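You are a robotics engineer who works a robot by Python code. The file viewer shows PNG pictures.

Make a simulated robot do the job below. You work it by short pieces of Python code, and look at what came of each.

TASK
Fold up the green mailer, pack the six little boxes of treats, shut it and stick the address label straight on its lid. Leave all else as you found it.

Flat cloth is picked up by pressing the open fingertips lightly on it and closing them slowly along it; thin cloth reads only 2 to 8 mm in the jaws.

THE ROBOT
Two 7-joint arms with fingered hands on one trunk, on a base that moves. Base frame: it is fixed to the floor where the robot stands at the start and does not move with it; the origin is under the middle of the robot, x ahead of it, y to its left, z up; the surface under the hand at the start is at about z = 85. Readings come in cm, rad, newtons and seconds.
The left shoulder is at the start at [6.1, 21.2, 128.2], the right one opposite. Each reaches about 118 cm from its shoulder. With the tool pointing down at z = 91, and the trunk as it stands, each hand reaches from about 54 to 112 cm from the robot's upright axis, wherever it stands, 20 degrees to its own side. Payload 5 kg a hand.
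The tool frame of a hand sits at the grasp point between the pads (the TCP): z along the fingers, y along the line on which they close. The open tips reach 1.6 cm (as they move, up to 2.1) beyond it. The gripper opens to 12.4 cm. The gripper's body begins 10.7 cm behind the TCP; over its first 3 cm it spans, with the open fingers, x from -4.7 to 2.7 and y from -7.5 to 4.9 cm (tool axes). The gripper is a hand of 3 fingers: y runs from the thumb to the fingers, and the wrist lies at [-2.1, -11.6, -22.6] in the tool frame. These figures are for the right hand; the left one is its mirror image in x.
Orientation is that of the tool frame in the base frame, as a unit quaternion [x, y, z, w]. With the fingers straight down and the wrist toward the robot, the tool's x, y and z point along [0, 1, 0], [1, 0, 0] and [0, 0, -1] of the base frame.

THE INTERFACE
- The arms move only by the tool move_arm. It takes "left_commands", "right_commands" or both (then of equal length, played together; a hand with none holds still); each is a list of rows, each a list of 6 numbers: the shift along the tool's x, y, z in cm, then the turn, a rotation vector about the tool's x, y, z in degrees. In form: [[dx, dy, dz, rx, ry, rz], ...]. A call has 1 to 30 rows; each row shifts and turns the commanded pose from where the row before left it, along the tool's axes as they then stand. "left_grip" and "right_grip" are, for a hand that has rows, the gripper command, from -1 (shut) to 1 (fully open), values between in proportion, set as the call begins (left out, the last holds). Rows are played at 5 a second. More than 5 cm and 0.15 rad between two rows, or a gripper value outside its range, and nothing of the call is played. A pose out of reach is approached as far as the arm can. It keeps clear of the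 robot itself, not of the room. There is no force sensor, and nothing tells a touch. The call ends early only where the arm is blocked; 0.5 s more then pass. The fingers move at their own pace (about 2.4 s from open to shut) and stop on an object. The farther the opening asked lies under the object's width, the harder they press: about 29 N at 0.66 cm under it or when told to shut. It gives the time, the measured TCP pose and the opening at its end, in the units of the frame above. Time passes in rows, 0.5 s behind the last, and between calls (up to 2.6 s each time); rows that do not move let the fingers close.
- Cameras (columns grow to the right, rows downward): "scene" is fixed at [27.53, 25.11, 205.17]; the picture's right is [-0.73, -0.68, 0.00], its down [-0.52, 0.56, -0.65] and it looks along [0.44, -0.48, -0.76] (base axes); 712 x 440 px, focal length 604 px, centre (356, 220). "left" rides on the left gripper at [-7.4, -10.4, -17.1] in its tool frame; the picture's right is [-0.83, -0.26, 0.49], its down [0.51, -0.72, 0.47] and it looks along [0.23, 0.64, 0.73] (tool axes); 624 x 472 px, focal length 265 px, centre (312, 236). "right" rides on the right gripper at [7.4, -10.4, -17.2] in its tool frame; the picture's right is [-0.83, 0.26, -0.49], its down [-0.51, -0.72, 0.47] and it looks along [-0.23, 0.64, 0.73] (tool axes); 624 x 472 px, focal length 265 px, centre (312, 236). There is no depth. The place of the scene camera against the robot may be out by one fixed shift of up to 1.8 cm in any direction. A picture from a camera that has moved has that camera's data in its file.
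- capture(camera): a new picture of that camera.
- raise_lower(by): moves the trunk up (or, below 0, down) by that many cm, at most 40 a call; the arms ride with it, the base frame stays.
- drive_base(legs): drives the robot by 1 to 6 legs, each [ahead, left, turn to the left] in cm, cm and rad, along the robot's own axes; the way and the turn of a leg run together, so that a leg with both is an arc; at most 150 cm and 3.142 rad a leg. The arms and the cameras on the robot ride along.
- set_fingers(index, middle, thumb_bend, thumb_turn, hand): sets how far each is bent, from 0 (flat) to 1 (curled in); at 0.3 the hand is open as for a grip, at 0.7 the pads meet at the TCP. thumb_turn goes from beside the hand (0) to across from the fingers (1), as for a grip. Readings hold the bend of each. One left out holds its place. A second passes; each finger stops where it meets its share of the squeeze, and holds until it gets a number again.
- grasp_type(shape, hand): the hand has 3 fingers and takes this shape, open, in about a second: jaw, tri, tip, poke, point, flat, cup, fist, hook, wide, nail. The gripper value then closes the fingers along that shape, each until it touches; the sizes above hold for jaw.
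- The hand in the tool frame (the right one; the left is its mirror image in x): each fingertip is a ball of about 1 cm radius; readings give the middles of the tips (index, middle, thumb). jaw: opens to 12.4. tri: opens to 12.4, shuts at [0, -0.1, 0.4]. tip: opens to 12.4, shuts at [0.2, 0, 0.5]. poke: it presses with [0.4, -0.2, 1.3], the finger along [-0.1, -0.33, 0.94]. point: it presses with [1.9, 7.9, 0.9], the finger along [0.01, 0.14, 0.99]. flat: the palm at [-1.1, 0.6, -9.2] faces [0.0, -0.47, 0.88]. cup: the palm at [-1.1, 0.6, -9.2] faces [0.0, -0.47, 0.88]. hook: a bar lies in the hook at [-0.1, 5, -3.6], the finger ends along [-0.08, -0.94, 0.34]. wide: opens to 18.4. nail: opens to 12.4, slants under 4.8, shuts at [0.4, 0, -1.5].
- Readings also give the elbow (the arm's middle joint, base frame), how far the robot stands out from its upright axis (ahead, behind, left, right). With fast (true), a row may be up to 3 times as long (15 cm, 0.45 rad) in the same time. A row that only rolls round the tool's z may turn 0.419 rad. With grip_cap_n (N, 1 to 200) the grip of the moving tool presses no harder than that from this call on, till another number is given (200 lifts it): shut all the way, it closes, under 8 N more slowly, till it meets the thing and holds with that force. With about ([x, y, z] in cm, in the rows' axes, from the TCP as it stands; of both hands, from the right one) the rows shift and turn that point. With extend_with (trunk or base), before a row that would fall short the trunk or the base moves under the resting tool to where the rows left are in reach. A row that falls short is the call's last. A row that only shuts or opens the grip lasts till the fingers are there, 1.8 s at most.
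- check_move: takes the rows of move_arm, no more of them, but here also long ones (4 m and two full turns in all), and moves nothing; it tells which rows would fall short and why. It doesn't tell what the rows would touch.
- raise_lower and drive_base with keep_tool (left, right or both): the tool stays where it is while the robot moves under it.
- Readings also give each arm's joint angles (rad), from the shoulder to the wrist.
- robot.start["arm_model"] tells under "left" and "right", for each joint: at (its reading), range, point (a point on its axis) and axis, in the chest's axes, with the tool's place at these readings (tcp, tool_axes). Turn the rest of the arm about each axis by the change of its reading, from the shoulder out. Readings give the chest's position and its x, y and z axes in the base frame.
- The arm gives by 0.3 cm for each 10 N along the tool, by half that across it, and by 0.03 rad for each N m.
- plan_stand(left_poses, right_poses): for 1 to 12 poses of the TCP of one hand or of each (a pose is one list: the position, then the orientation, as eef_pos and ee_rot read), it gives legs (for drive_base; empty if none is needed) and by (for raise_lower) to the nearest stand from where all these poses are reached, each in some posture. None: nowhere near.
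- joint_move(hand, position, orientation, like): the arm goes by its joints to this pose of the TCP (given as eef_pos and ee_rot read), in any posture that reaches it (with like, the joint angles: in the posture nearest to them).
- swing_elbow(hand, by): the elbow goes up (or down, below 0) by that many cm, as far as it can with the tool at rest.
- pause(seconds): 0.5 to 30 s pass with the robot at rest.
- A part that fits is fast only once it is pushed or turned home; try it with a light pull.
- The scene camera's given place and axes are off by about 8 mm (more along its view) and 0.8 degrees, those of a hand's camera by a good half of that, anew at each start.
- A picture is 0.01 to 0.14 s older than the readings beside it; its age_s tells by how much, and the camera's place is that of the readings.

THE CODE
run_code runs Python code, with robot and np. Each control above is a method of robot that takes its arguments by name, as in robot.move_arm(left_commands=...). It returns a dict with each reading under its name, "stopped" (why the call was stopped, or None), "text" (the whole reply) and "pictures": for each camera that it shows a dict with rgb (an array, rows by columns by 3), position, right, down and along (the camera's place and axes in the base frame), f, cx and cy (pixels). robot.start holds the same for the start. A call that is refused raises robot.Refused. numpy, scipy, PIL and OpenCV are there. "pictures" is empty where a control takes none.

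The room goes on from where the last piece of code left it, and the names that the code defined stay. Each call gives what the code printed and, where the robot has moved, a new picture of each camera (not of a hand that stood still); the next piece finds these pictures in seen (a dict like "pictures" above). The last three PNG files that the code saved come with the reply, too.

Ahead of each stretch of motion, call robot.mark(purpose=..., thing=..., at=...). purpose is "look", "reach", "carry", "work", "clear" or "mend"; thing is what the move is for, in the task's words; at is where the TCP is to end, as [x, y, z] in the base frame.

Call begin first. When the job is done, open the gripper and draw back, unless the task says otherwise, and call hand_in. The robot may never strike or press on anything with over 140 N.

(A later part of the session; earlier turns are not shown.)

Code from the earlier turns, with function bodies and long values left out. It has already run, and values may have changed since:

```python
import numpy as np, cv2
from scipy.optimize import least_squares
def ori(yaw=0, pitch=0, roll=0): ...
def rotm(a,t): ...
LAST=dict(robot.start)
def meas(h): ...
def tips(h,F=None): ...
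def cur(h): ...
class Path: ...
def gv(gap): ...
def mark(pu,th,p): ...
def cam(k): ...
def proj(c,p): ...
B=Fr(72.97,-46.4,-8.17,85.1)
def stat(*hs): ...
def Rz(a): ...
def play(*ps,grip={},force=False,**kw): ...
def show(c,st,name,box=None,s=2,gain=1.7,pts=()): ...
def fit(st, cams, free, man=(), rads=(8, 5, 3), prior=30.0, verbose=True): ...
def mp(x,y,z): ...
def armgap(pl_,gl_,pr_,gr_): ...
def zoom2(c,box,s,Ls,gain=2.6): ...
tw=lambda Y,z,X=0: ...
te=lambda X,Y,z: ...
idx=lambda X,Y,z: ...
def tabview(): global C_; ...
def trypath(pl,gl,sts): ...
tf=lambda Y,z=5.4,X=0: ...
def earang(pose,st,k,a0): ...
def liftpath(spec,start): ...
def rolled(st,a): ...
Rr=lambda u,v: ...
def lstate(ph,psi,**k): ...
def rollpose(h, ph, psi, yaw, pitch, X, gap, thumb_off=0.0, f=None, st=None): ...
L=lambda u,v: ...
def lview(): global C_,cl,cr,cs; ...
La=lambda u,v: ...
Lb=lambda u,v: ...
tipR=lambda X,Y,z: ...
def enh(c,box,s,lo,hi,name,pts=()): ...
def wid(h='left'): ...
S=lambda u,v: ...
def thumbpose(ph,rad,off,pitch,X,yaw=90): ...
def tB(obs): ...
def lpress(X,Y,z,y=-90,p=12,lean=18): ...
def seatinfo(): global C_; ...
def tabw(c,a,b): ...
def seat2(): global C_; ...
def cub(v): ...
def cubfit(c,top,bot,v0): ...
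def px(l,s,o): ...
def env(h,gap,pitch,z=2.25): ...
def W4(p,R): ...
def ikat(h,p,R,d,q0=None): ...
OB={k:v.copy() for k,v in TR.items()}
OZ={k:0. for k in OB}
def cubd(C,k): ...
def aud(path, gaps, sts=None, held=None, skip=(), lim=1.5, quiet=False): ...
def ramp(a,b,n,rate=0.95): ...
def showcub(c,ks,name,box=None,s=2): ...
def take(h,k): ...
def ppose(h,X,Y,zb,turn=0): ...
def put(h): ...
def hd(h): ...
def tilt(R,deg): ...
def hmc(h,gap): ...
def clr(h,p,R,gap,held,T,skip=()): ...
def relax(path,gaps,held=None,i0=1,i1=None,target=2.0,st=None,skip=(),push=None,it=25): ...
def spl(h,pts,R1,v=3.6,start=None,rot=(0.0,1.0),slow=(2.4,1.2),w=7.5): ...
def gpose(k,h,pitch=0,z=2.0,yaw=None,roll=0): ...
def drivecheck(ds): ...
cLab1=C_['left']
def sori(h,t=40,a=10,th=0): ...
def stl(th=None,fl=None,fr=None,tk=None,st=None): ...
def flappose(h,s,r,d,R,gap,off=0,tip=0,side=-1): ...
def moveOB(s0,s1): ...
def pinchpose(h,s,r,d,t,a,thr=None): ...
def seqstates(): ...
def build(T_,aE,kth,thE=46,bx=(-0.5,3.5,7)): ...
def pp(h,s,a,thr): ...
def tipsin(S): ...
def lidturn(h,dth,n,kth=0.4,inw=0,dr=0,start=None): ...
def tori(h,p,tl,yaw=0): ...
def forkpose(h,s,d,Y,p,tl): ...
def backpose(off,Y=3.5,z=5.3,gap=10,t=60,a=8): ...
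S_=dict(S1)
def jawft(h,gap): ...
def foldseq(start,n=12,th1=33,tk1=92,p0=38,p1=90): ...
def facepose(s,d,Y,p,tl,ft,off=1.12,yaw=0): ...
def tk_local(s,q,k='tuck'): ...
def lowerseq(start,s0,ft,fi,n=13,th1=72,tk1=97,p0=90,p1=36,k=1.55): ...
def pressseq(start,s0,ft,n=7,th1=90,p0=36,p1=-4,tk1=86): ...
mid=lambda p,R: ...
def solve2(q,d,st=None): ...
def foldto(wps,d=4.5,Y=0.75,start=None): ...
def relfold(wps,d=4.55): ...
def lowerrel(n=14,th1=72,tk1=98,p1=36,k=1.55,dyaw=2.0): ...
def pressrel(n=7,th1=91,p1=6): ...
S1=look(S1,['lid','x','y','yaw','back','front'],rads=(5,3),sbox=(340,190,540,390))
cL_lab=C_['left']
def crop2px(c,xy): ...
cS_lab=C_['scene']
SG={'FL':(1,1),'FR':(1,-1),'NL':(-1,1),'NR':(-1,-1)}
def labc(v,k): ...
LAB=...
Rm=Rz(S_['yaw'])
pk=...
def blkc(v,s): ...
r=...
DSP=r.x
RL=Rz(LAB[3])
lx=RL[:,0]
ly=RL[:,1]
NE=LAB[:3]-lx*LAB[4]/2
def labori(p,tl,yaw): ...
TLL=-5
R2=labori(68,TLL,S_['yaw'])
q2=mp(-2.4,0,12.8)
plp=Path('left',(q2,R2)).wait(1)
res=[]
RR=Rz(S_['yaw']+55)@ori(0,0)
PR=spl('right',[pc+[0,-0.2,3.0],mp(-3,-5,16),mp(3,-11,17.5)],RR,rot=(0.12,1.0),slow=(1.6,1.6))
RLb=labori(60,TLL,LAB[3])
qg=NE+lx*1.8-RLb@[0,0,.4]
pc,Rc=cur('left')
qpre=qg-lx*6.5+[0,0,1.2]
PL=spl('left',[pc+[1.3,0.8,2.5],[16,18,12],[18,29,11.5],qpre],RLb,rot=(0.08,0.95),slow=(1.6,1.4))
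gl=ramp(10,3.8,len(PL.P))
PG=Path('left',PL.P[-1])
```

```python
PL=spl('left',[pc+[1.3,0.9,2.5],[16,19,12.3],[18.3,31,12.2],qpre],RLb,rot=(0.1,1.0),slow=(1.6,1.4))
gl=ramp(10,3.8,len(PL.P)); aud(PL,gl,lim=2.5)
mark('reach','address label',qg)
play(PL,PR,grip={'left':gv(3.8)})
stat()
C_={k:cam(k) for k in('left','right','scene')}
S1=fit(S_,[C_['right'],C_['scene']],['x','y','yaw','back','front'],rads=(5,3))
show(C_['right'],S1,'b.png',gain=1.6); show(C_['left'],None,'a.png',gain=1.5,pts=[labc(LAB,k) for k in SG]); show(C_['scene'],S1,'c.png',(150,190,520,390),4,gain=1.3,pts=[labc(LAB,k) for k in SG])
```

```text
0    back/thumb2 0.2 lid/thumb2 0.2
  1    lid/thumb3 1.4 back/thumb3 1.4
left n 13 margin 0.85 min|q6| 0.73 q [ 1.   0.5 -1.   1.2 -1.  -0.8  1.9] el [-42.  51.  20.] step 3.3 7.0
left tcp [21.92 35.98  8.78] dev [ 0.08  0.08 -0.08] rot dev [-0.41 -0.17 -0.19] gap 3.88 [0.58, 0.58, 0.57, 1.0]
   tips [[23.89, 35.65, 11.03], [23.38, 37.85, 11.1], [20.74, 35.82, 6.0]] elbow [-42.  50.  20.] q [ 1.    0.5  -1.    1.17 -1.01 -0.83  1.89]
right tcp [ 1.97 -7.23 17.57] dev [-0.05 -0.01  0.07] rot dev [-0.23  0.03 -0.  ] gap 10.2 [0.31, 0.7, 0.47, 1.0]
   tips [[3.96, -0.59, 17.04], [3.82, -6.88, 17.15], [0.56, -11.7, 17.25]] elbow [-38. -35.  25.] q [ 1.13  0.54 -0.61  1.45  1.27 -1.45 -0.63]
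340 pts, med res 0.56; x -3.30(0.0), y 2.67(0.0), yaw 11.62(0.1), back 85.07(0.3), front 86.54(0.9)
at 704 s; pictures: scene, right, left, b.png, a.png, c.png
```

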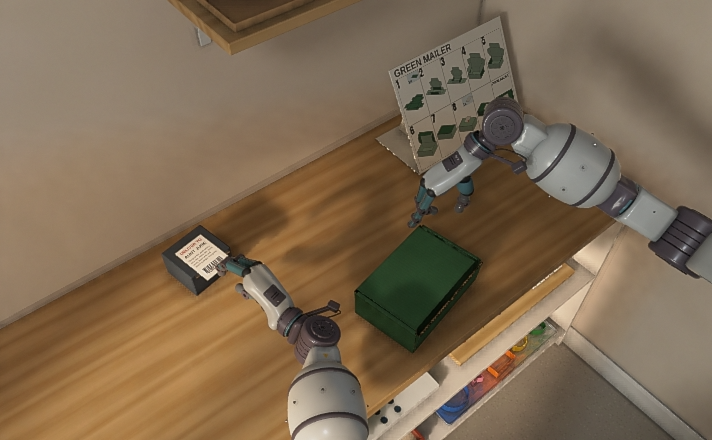

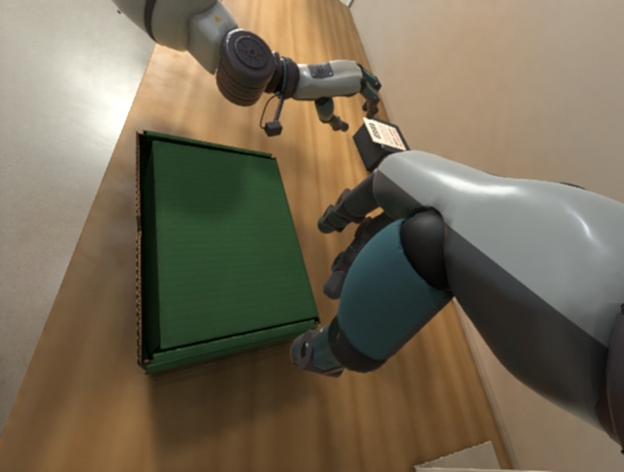

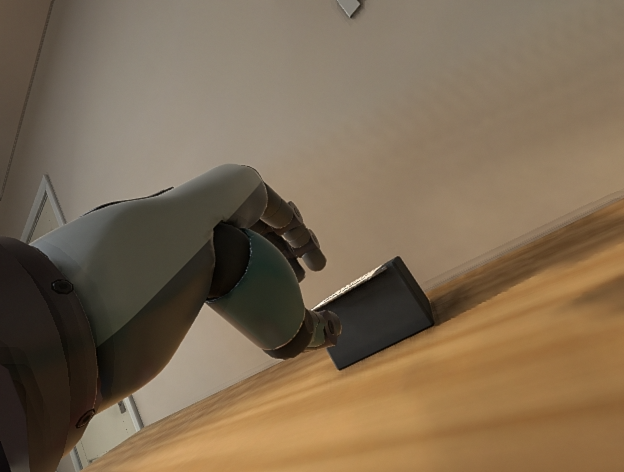

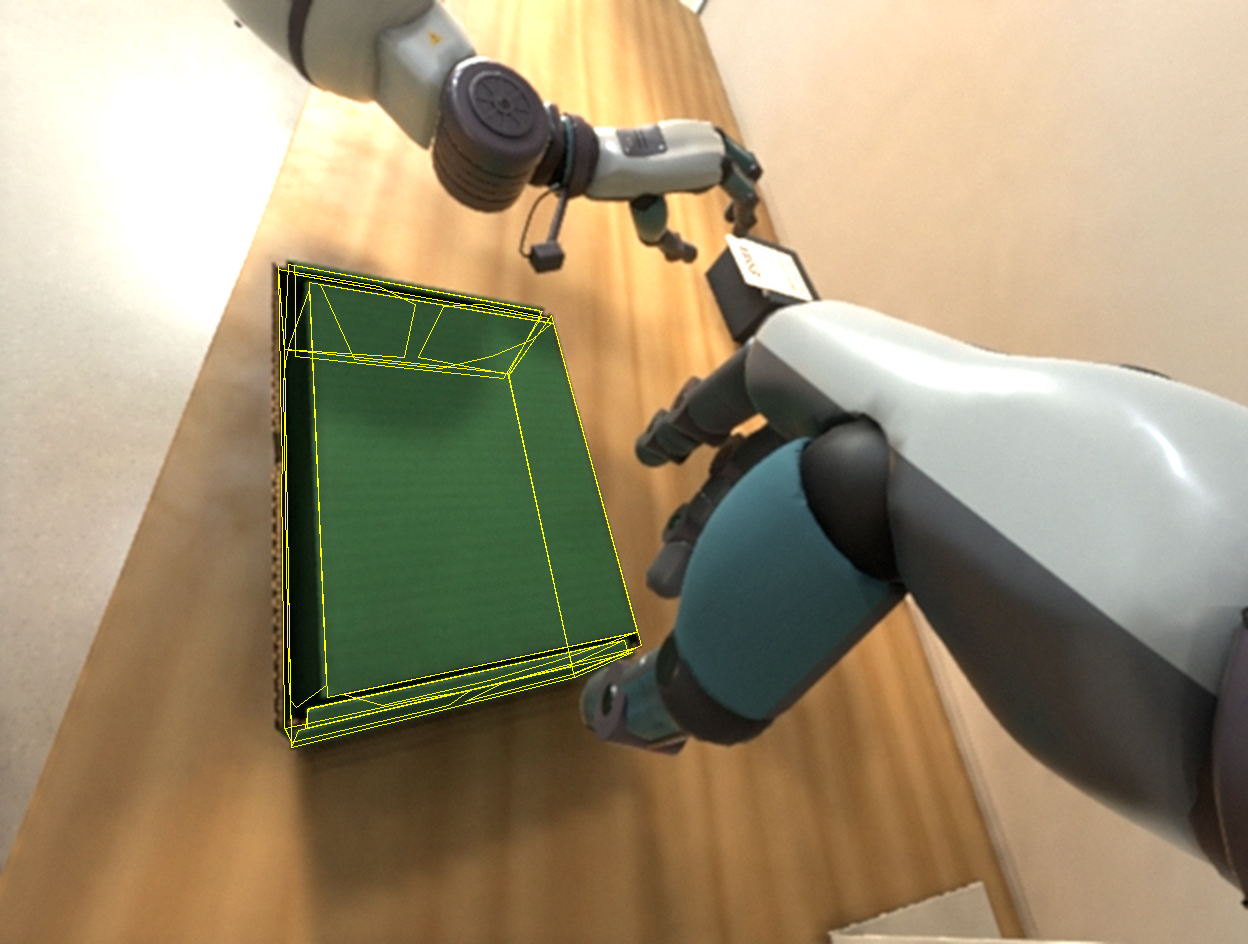

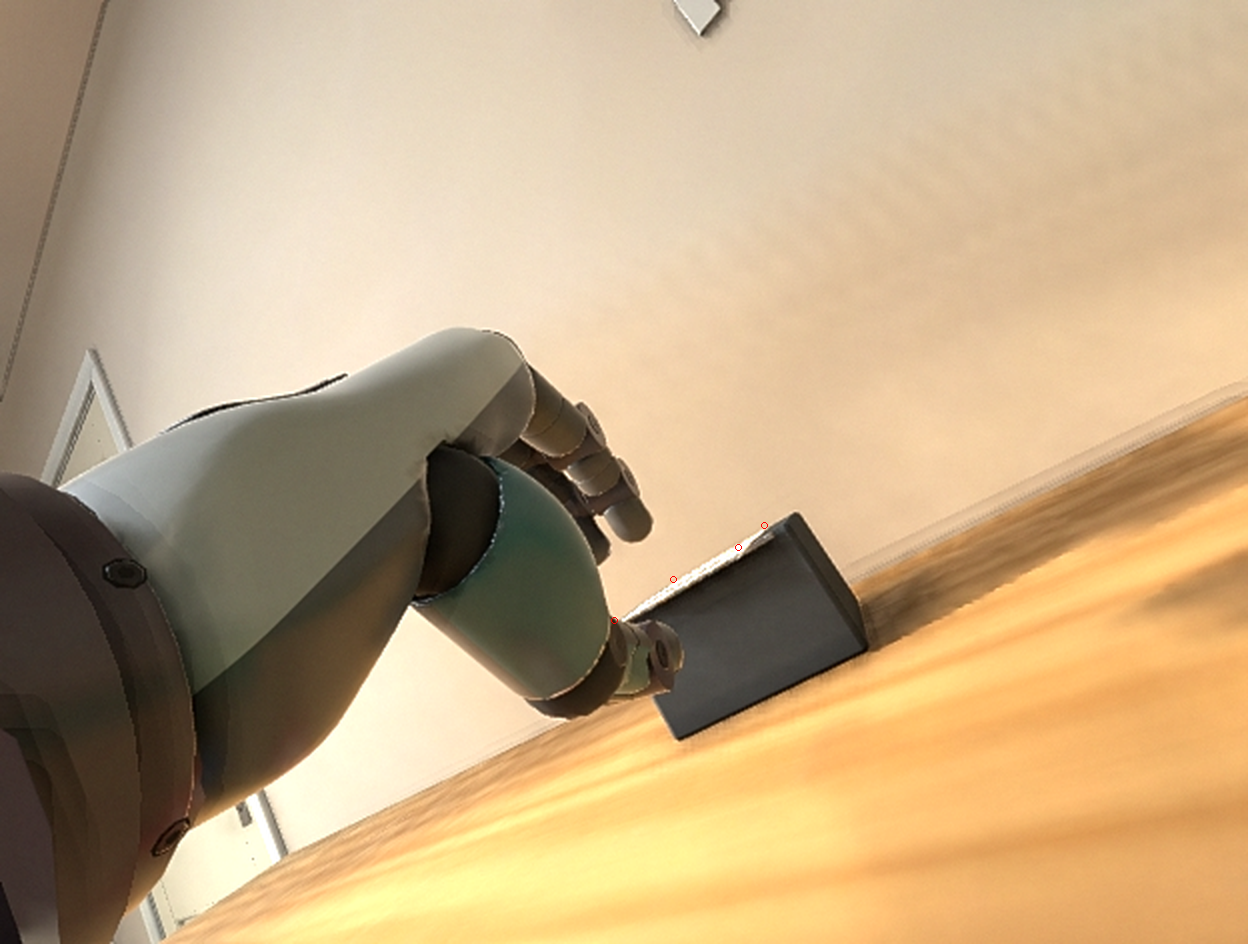

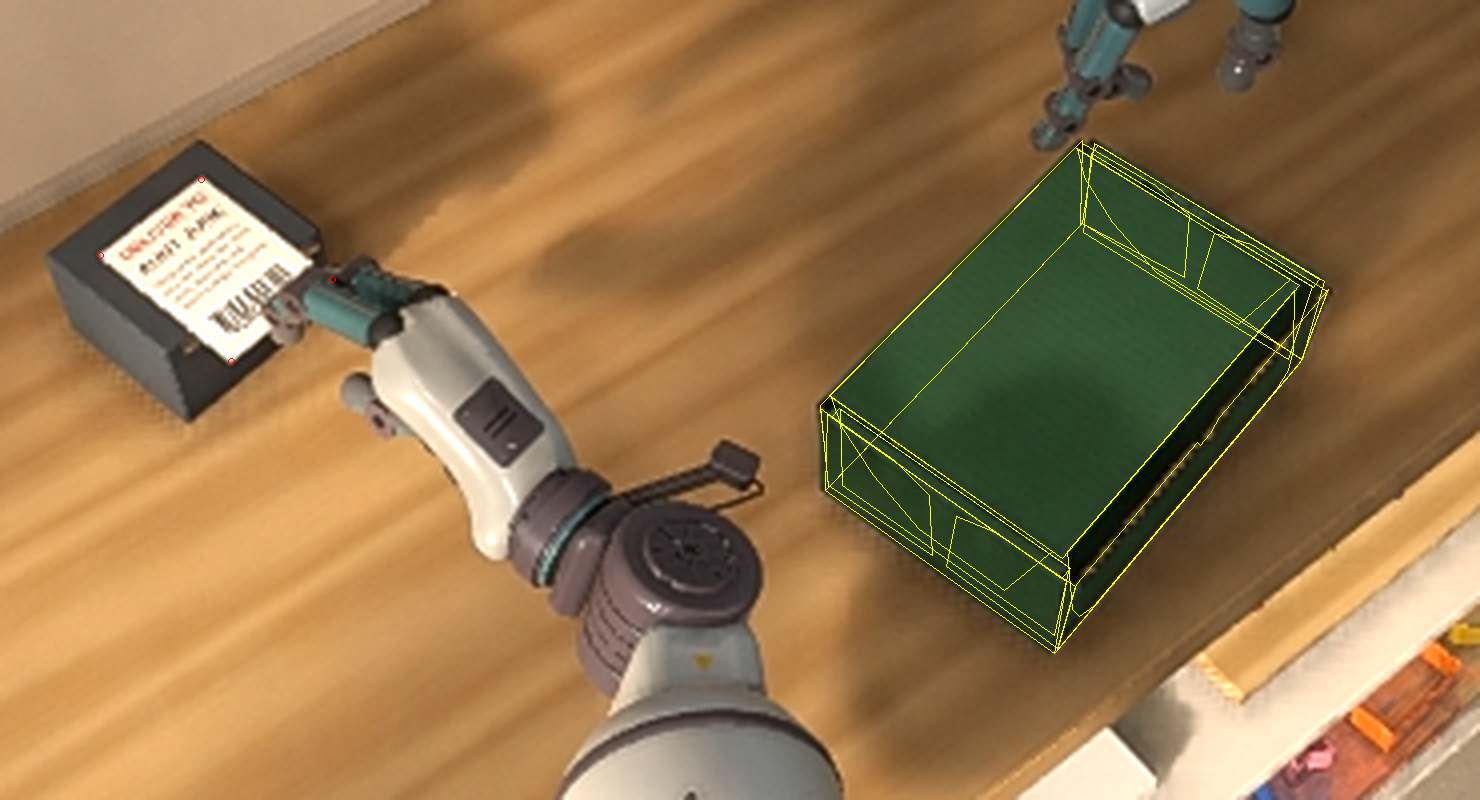

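```python
cR_closed=C_['right']; cS_closed=C_['scene']; cL_pre=C_['left']
NE[2]=7.36; qg=NE+lx*1.85-RLb@[0,0,.4]+ly*(-0.2)
PG=Path('left'); PG.to(qg-lx*2.6+[0,0,0.15],n=2).to(qg-lx*0.9,n=1).to(qg,n=1); aud(PG,[3.8],lim=2)
play(PG); stat('left')
C_={k:cam(k) for k in('left','right','scene')}
LAB2=LAB.copy(); LAB2[2]=7.36
pts=[labc(LAB2,k) for k in SG]+list(tips('left'))
show(C_['left'],None,'a.png',(240,190,460,400),5,gain=1.5,pts=pts); show(C_['right'],None,'b.png',(300,50,440,190),7,gain=1.2,pts=pts); show(C_['scene'],None,'c.png',(150,210,270,320),8,gain=1.2,pts=pts)
print(((tips('left')-NE)@RL).round(2))
```

```text
2    label/indexT 1.4
  3    label/indexT 1.3 block/indexT 1.5
  4    label/indexT 1.3 block/indexT 1.4
left n 4 margin 0.78 min|q6| 0.73 q [ 1.1  0.4 -1.   0.8 -1.1 -0.7  2.1] el [-37.  45.  22.] step 2.1 0.0
left tcp [28.31 36.95  7.38] dev [-0.01  0.02 -0.18] rot dev [-0.49 -0.19 -0.05] gap 3.88 [0.58, 0.58, 0.57, 1.0]
   tips [[30.27, 36.62, 9.63], [29.77, 38.82, 9.7], [27.13, 36.78, 4.6]] elbow [-37.  45.  22.] q [ 1.12  0.38 -1.03  0.84 -1.14 -0.73  2.09]
[[ 3.37 -0.91  2.27]
 [ 3.29  1.35  2.34]
 [ 0.31 -0.16 -2.76]]
at 705 s; pictures: scene, left, a.png, b.png, c.png
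```

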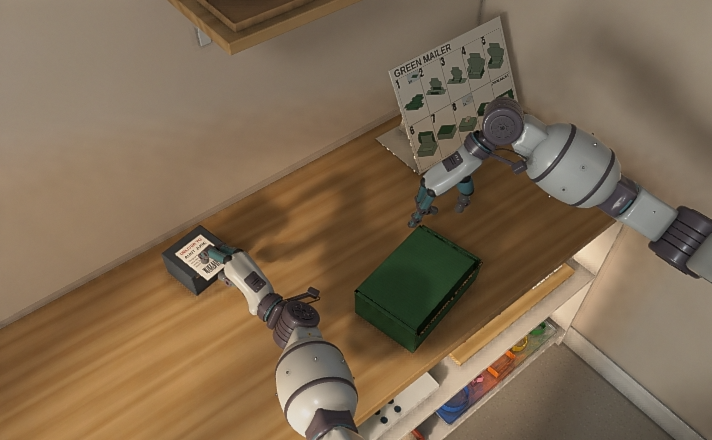

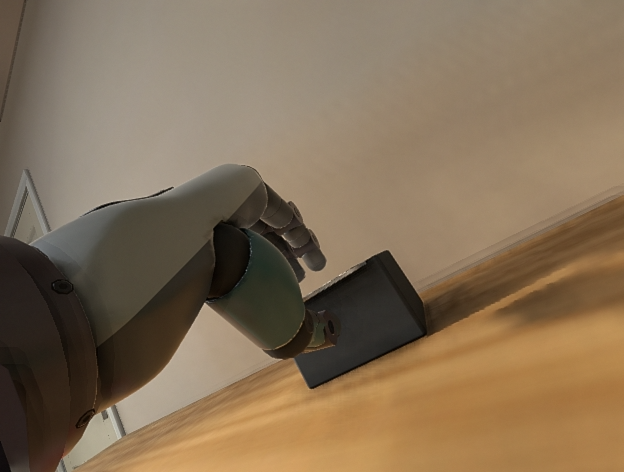

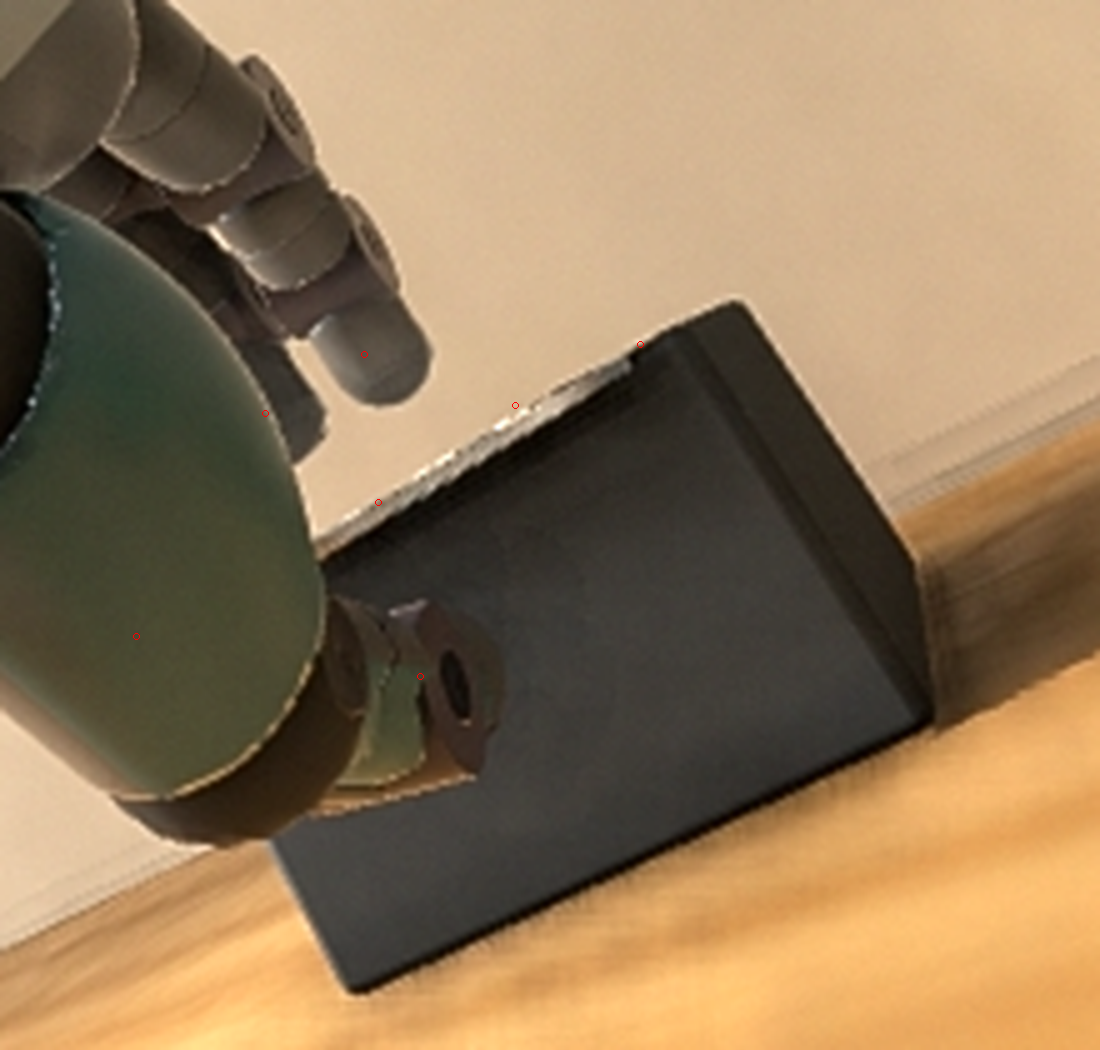

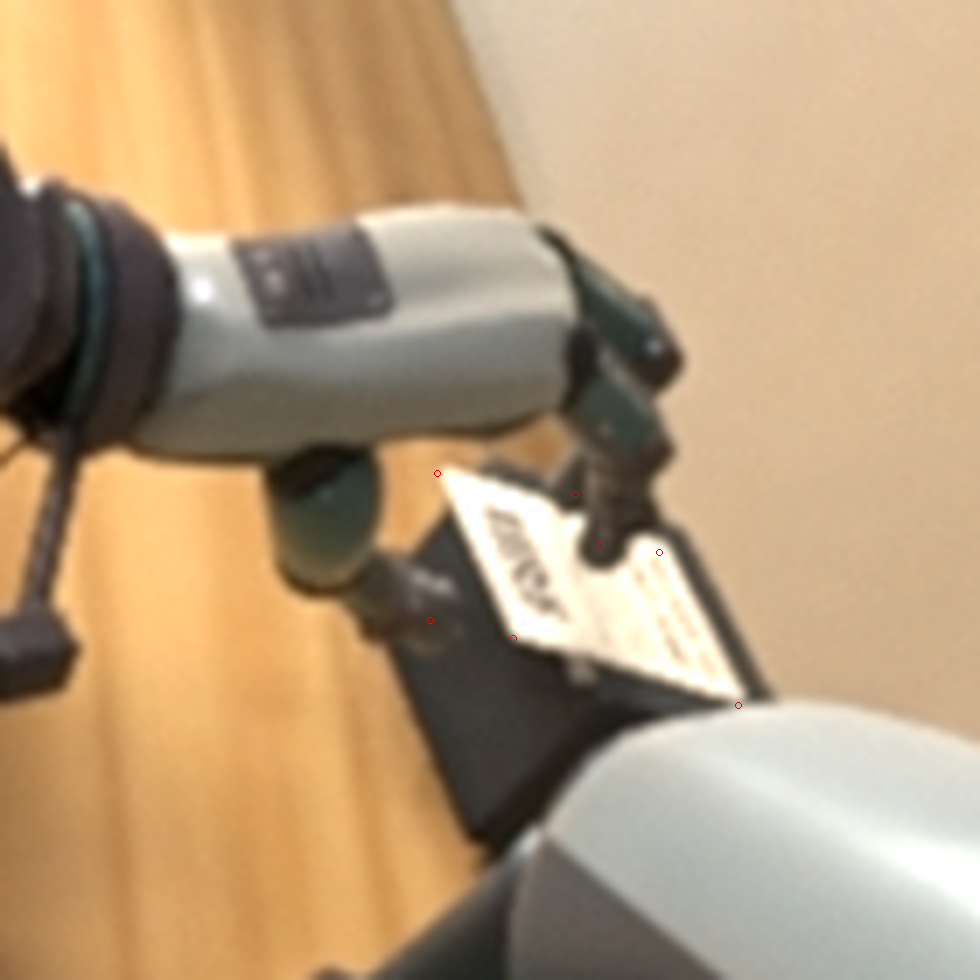

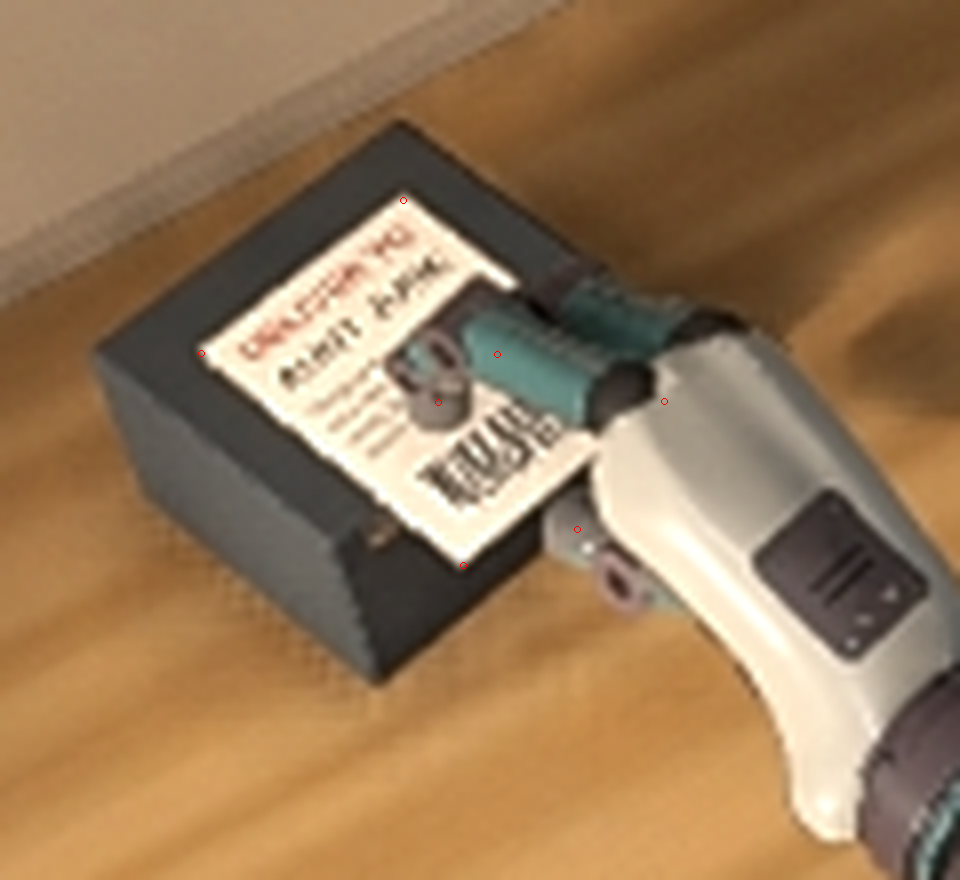

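```python
Pw=Path('left').wait(2)
play(Pw,grip={'left':-1},grip_cap_n=9); stat('left'); print(LAST['left_fingertips'])
C_={k:cam(k) for k in('left','right','scene')}
pts=[labc(LAB2,k) for k in SG]+list(tips('left'))
show(C_['left'],None,'a.png',(240,190,460,400),5,gain=1.5,pts=pts); show(C_['right'],None,'b.png',(300,50,440,190),7,gain=1.2,pts=pts); show(C_['scene'],None,'c.png',(150,210,270,320),8,gain=1.2,pts=pts)
print(((tips('left')-NE)@RL).round(2))
```

```text
left tcp [28.31 36.98  7.58] dev [-0.    0.05  0.02] rot dev [-0.41 -0.25 -0.02] gap 0.33 [0.69, 0.69, 0.72, 1.0]
   tips [[29.57, 36.41, 8.22], [28.84, 38.78, 8.34], [28.15, 36.92, 6.69]] elbow [-37.  45.  22.] q [ 1.12  0.38 -1.03  0.84 -1.14 -0.73  2.09]
[[-0.85, 1.11, 0.59], [1.63, 1.1, 0.5], [-0.04, -0.86, 0.29]]
[[ 2.64 -0.98  0.86]
 [ 2.37  1.49  0.98]
 [ 1.34 -0.21 -0.67]]
at 707 s; pictures: scene, left, a.png, b.png, c.png
```

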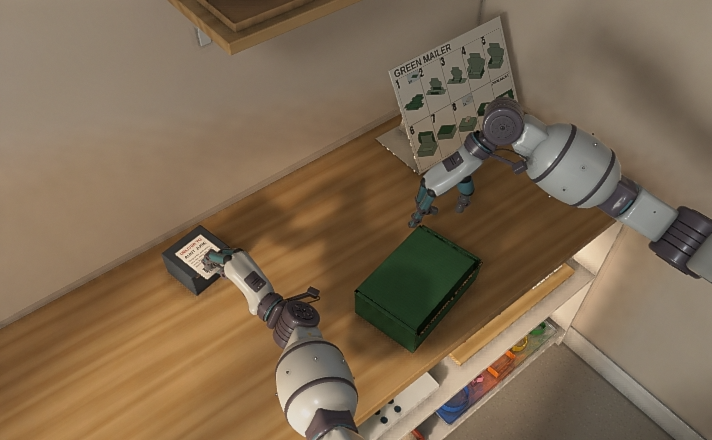

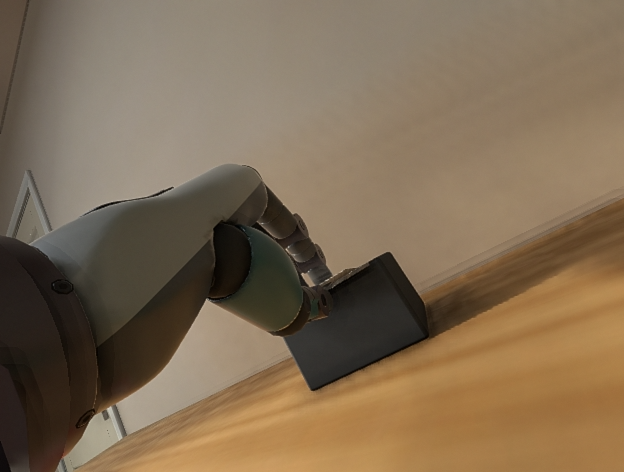

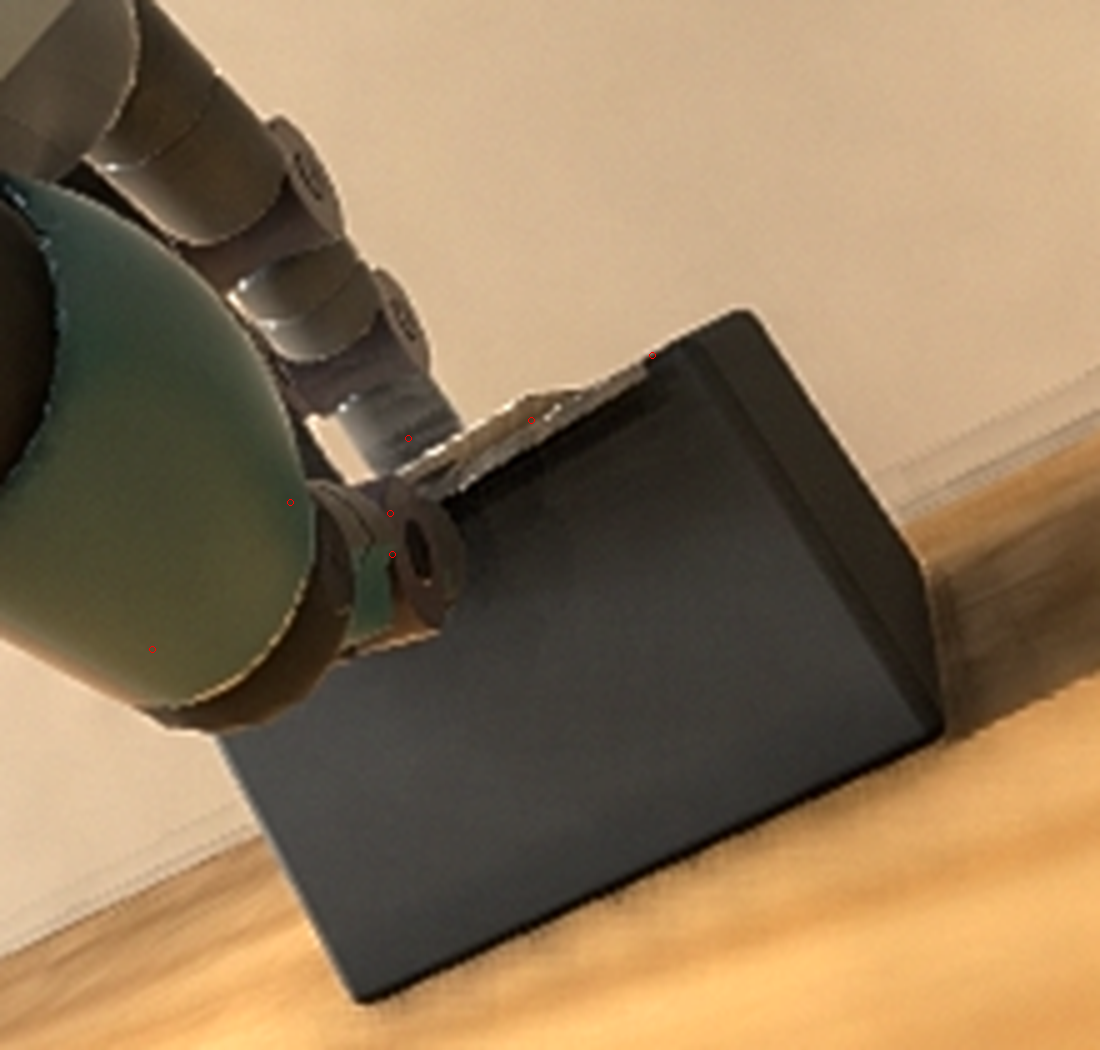

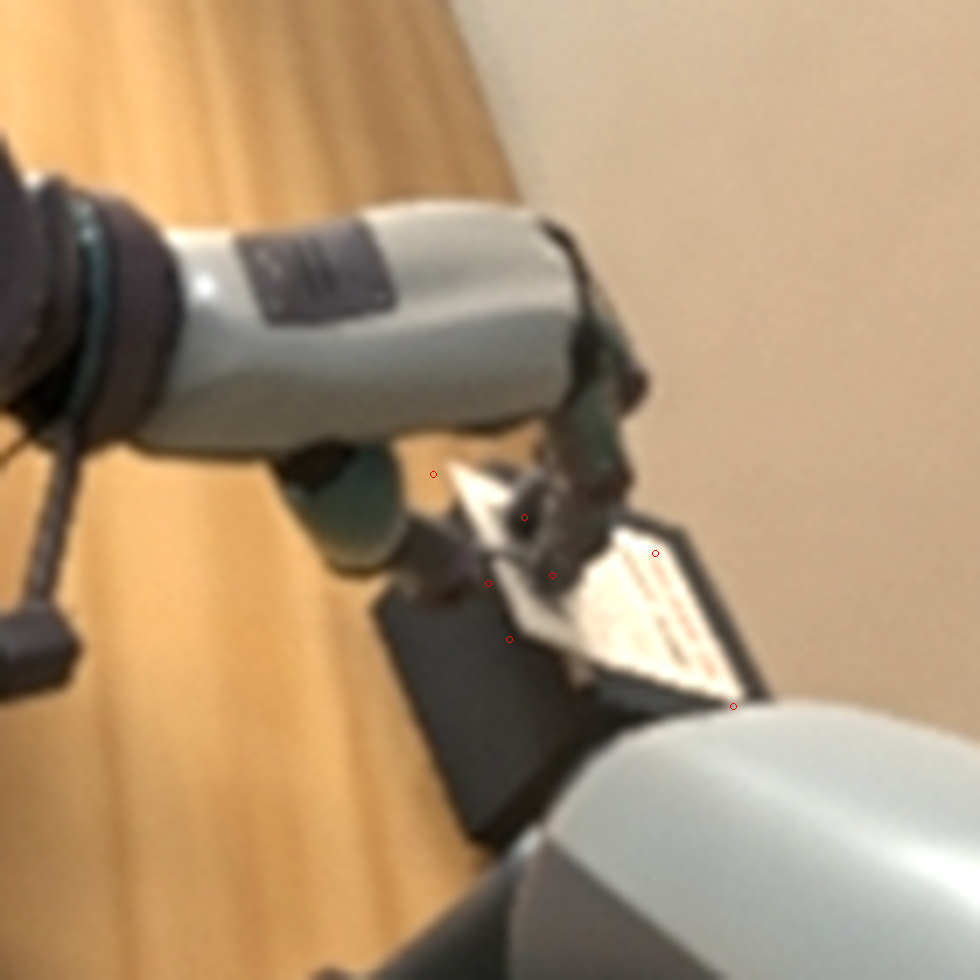

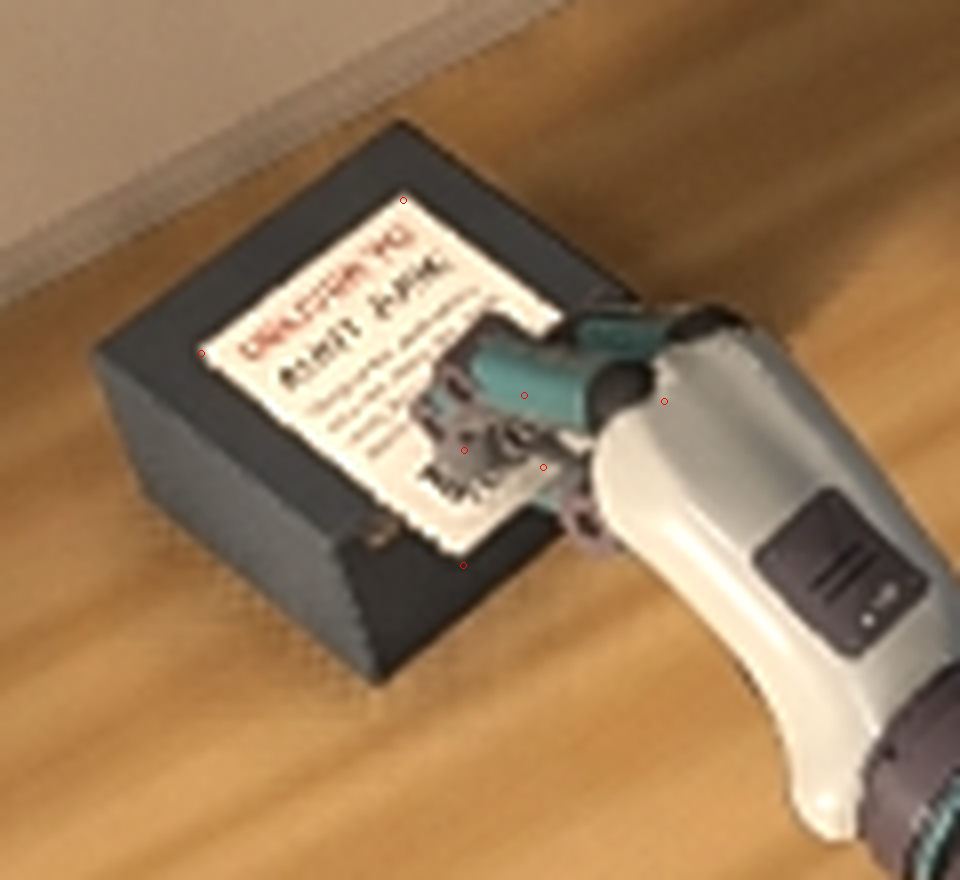

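```python
mark('work','address label',cur('left')[0]+lx*1.8+[0,0,8])
PP=Path('left'); PP.by(lx*1.2+[0,0,3.6],n=4)
play(PP); stat('left'); print(LAST['left_fingertips'])
def labviews(pts=()):
    global C_
    C_={k:cam(k) for k in('left','right','scene')}; p=B.l(meas('left')[0])+lx*3+[0,0,-2]
    for k,n,r,s in(('left','a.png',110,5),('right','b.png',75,7),('scene','c.png',60,8)):
        u=proj(C_[k],B.w(p)).astype(int); hh,ww=C_[k]['rgb'].shape[:2]; x0=int(np.clip(u[0]-r,0,ww-2*r)); y0=int(np.clip(u[1]-r,0,hh-2*r)); print(k,x0,y0,s)
        show(C_[k],None,n,(x0,y0,x0+2*r,y0+2*r),s,gain=1.2,pts=pts)
labviews([labc(LAB2,k) for k in SG])
```

```text
left tcp [29.46 37.13 11.12] dev [-0.03 -0.02 -0.04] rot dev [-0.4  -0.06 -0.08] gap 0.09 [0.71, 0.7, 0.71, 1.0]
   tips [[30.35, 36.55, 11.39], [29.83, 38.81, 11.77], [29.24, 37.17, 10.15]] elbow [-36.  45.  23.] q [ 1.14  0.39 -1.    0.87 -1.08 -0.7   2.  ]
[[-0.78, 0.61, 0.46], [1.55, 0.91, 0.39], [0.06, -0.94, 0.31]]
left 225 192 5
right 314 55 7
scene 143 192 8
at 708 s; pictures: scene, left, a.png, b.png, c.png
```

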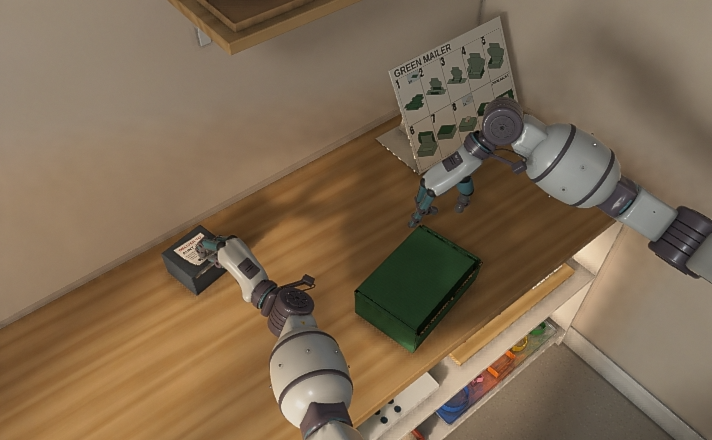

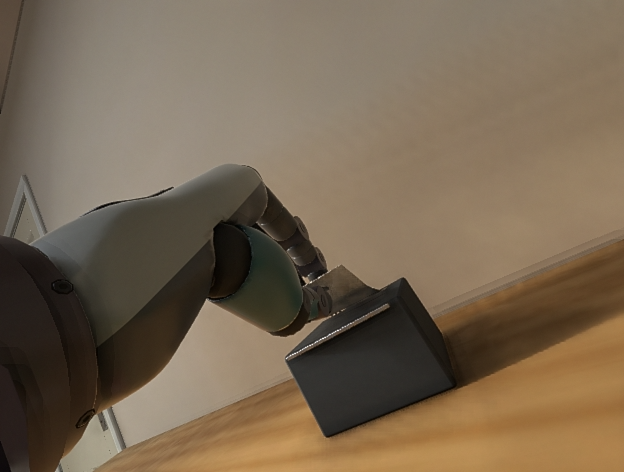

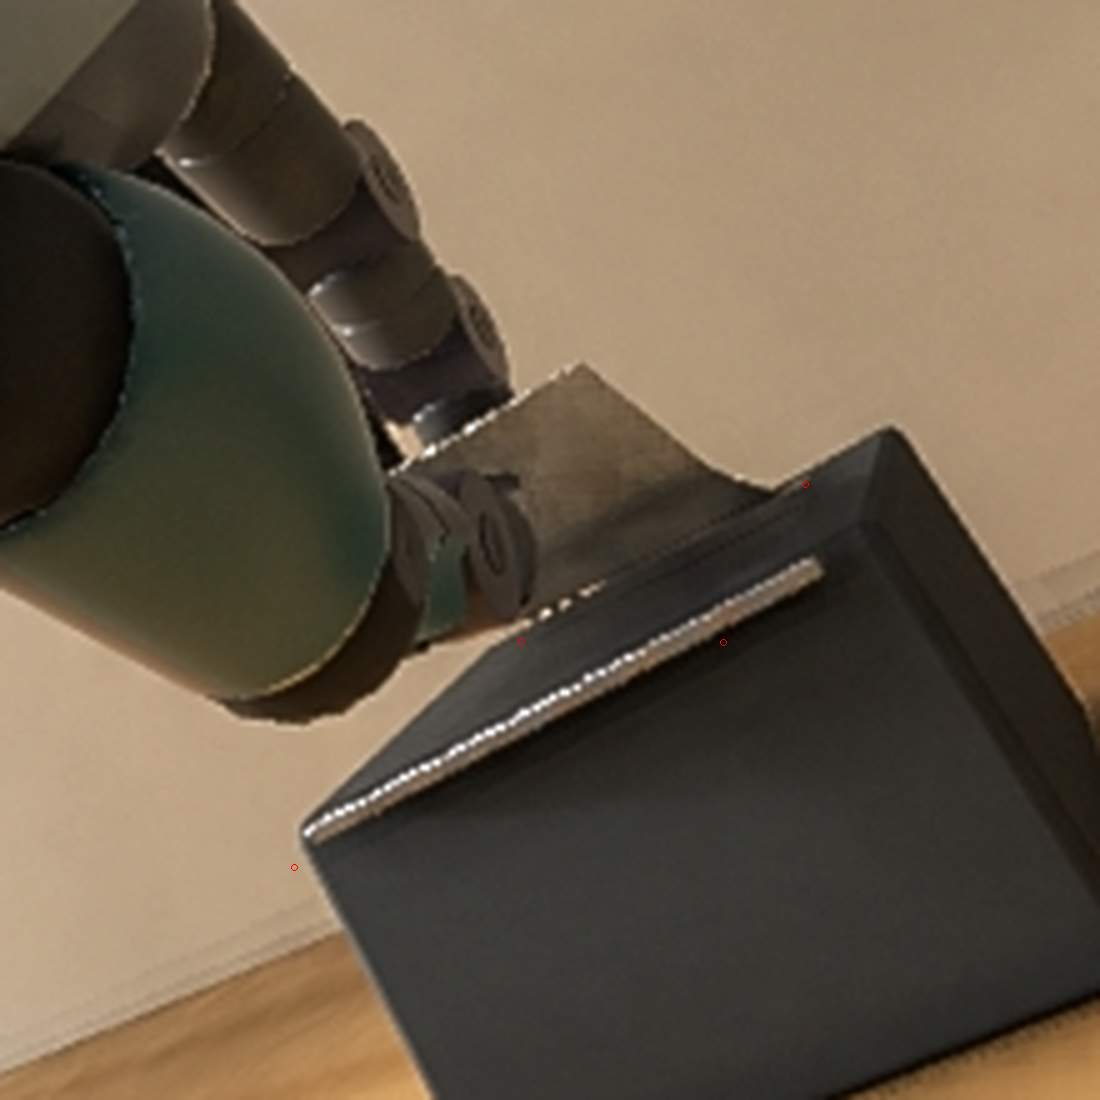

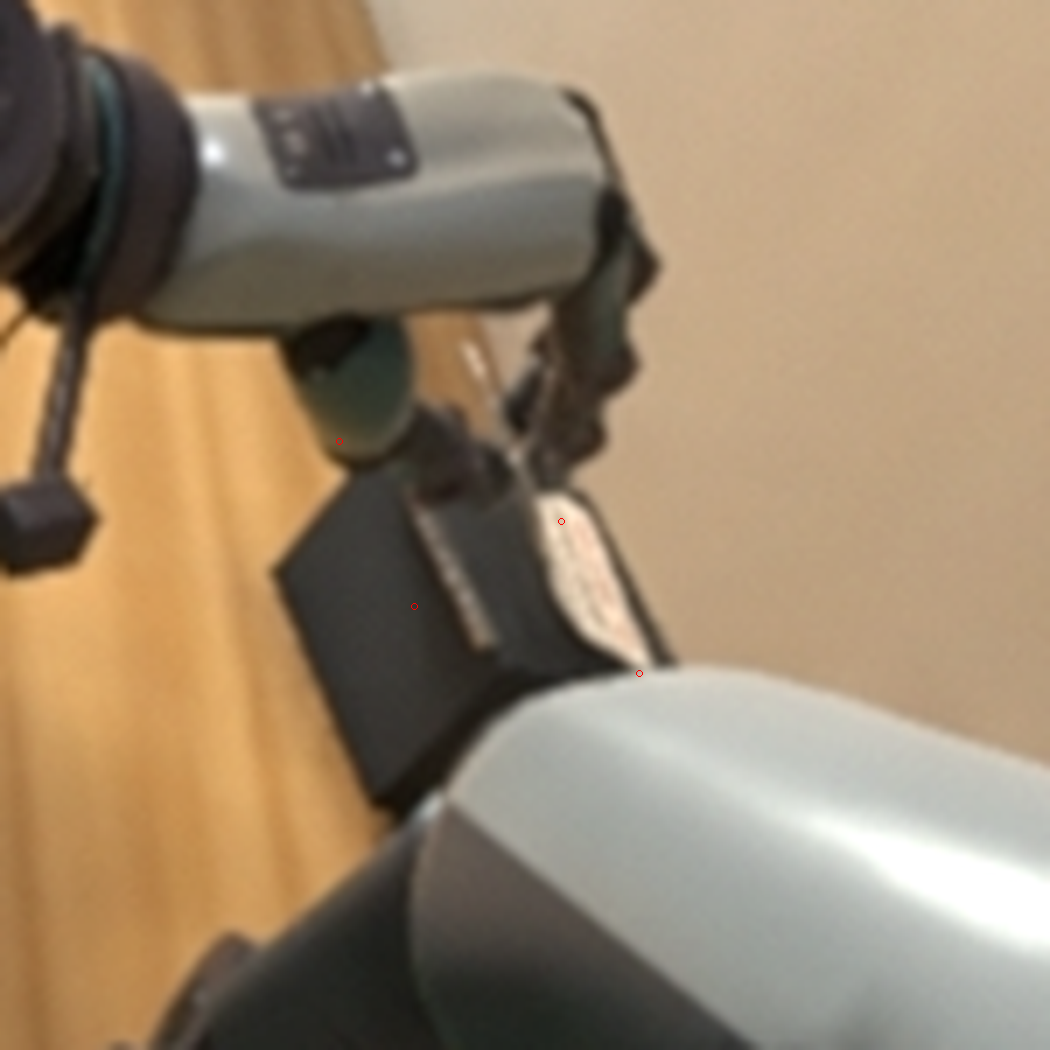

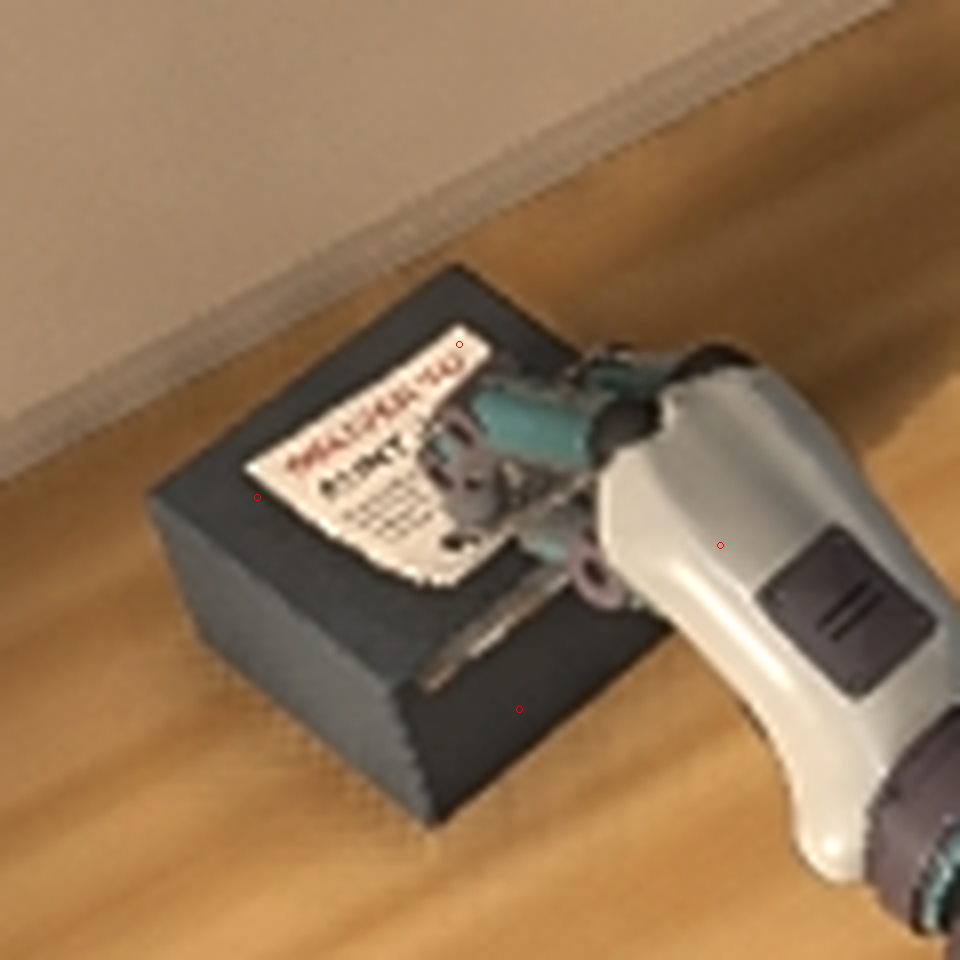

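```python
for k in('x','y','yaw','back'): S_[k]=0.5*(S_[k]+S1[k])
S_['front']=84; S_['lid']=180-S_['back']; Rm=Rz(S_['yaw']); ex=Rm[:,0].copy(); ey=Rm[:,1].copy()
pc,Rc=cur('left')
R2=labori(66,TLL,S_['yaw']); q2=mp(-2.6,0,19.0)
PC=spl('left',[pc+[-0.3,0,4.5],pc+[-5,-3,9.3],[8,19,21],q2],R2,v=3.3,rot=(0.2,1.0),slow=(1.4,1.0))
aud(PC,[0],lim=3,skip=('label',))
pr=Path('right').wait(1)
print(np.round([g[0] for g in armgap(PC,[0],pr,[0])],1))
mark('carry','address label',mp(-3,0,12))
play(PC,pr,grip={'right':-1}); stat(); print(LAST['left_fingertips'])
labviews()
```

```text
0    block/thumbT 1.7
left n 19 margin 0.52 min|q6| 0.70 q [ 0.8  0.2 -1.2  1.8 -1.1 -1.5  1.3] el [-46.  38.  11.] step 3.3 0.5
[27.6 27.  26.2 24.5 22.4 20.1 17.9 16.  14.4 13.2 12.6 12.5 13.1 12.6
 11.1  9.7  8.5  7.6  7.2  7.1]
left tcp [-5.88  2.31 19.01] dev [-0.1   0.03  0.01] rot dev [-0.35  0.11 -0.28] gap 0.0 [0.71, 0.71, 0.7, 1.0]
   tips [[-5.12, 1.7, 19.47], [-5.57, 3.98, 19.77], [-6.03, 2.45, 17.99]] elbow [-46.  39.  12.] q [ 0.83  0.25 -1.19  1.82 -1.13 -1.49  1.34]
right tcp [ 2.08 -7.17 17.66] dev [0.07 0.05 0.16] rot dev [-0.23  0.03 -0.  ] gap 2.52 [0.34, 0.71, 0.75, 1.0]
   tips [[3.97, -0.82, 17.12], [3.75, -7.31, 17.15], [1.84, -7.95, 17.39]] elbow [-38. -35.  25.] q [ 1.13  0.54 -0.61  1.45  1.27 -1.45 -0.63]
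[[-0.78, 0.67, 0.32], [1.54, 0.96, 0.4], [0.15, -0.98, 0.32]]
left 227 196 5
right 184 101 7
scene 362 191 8
at 714 s; pictures: scene, right, left, a.png, b.png, c.png
```

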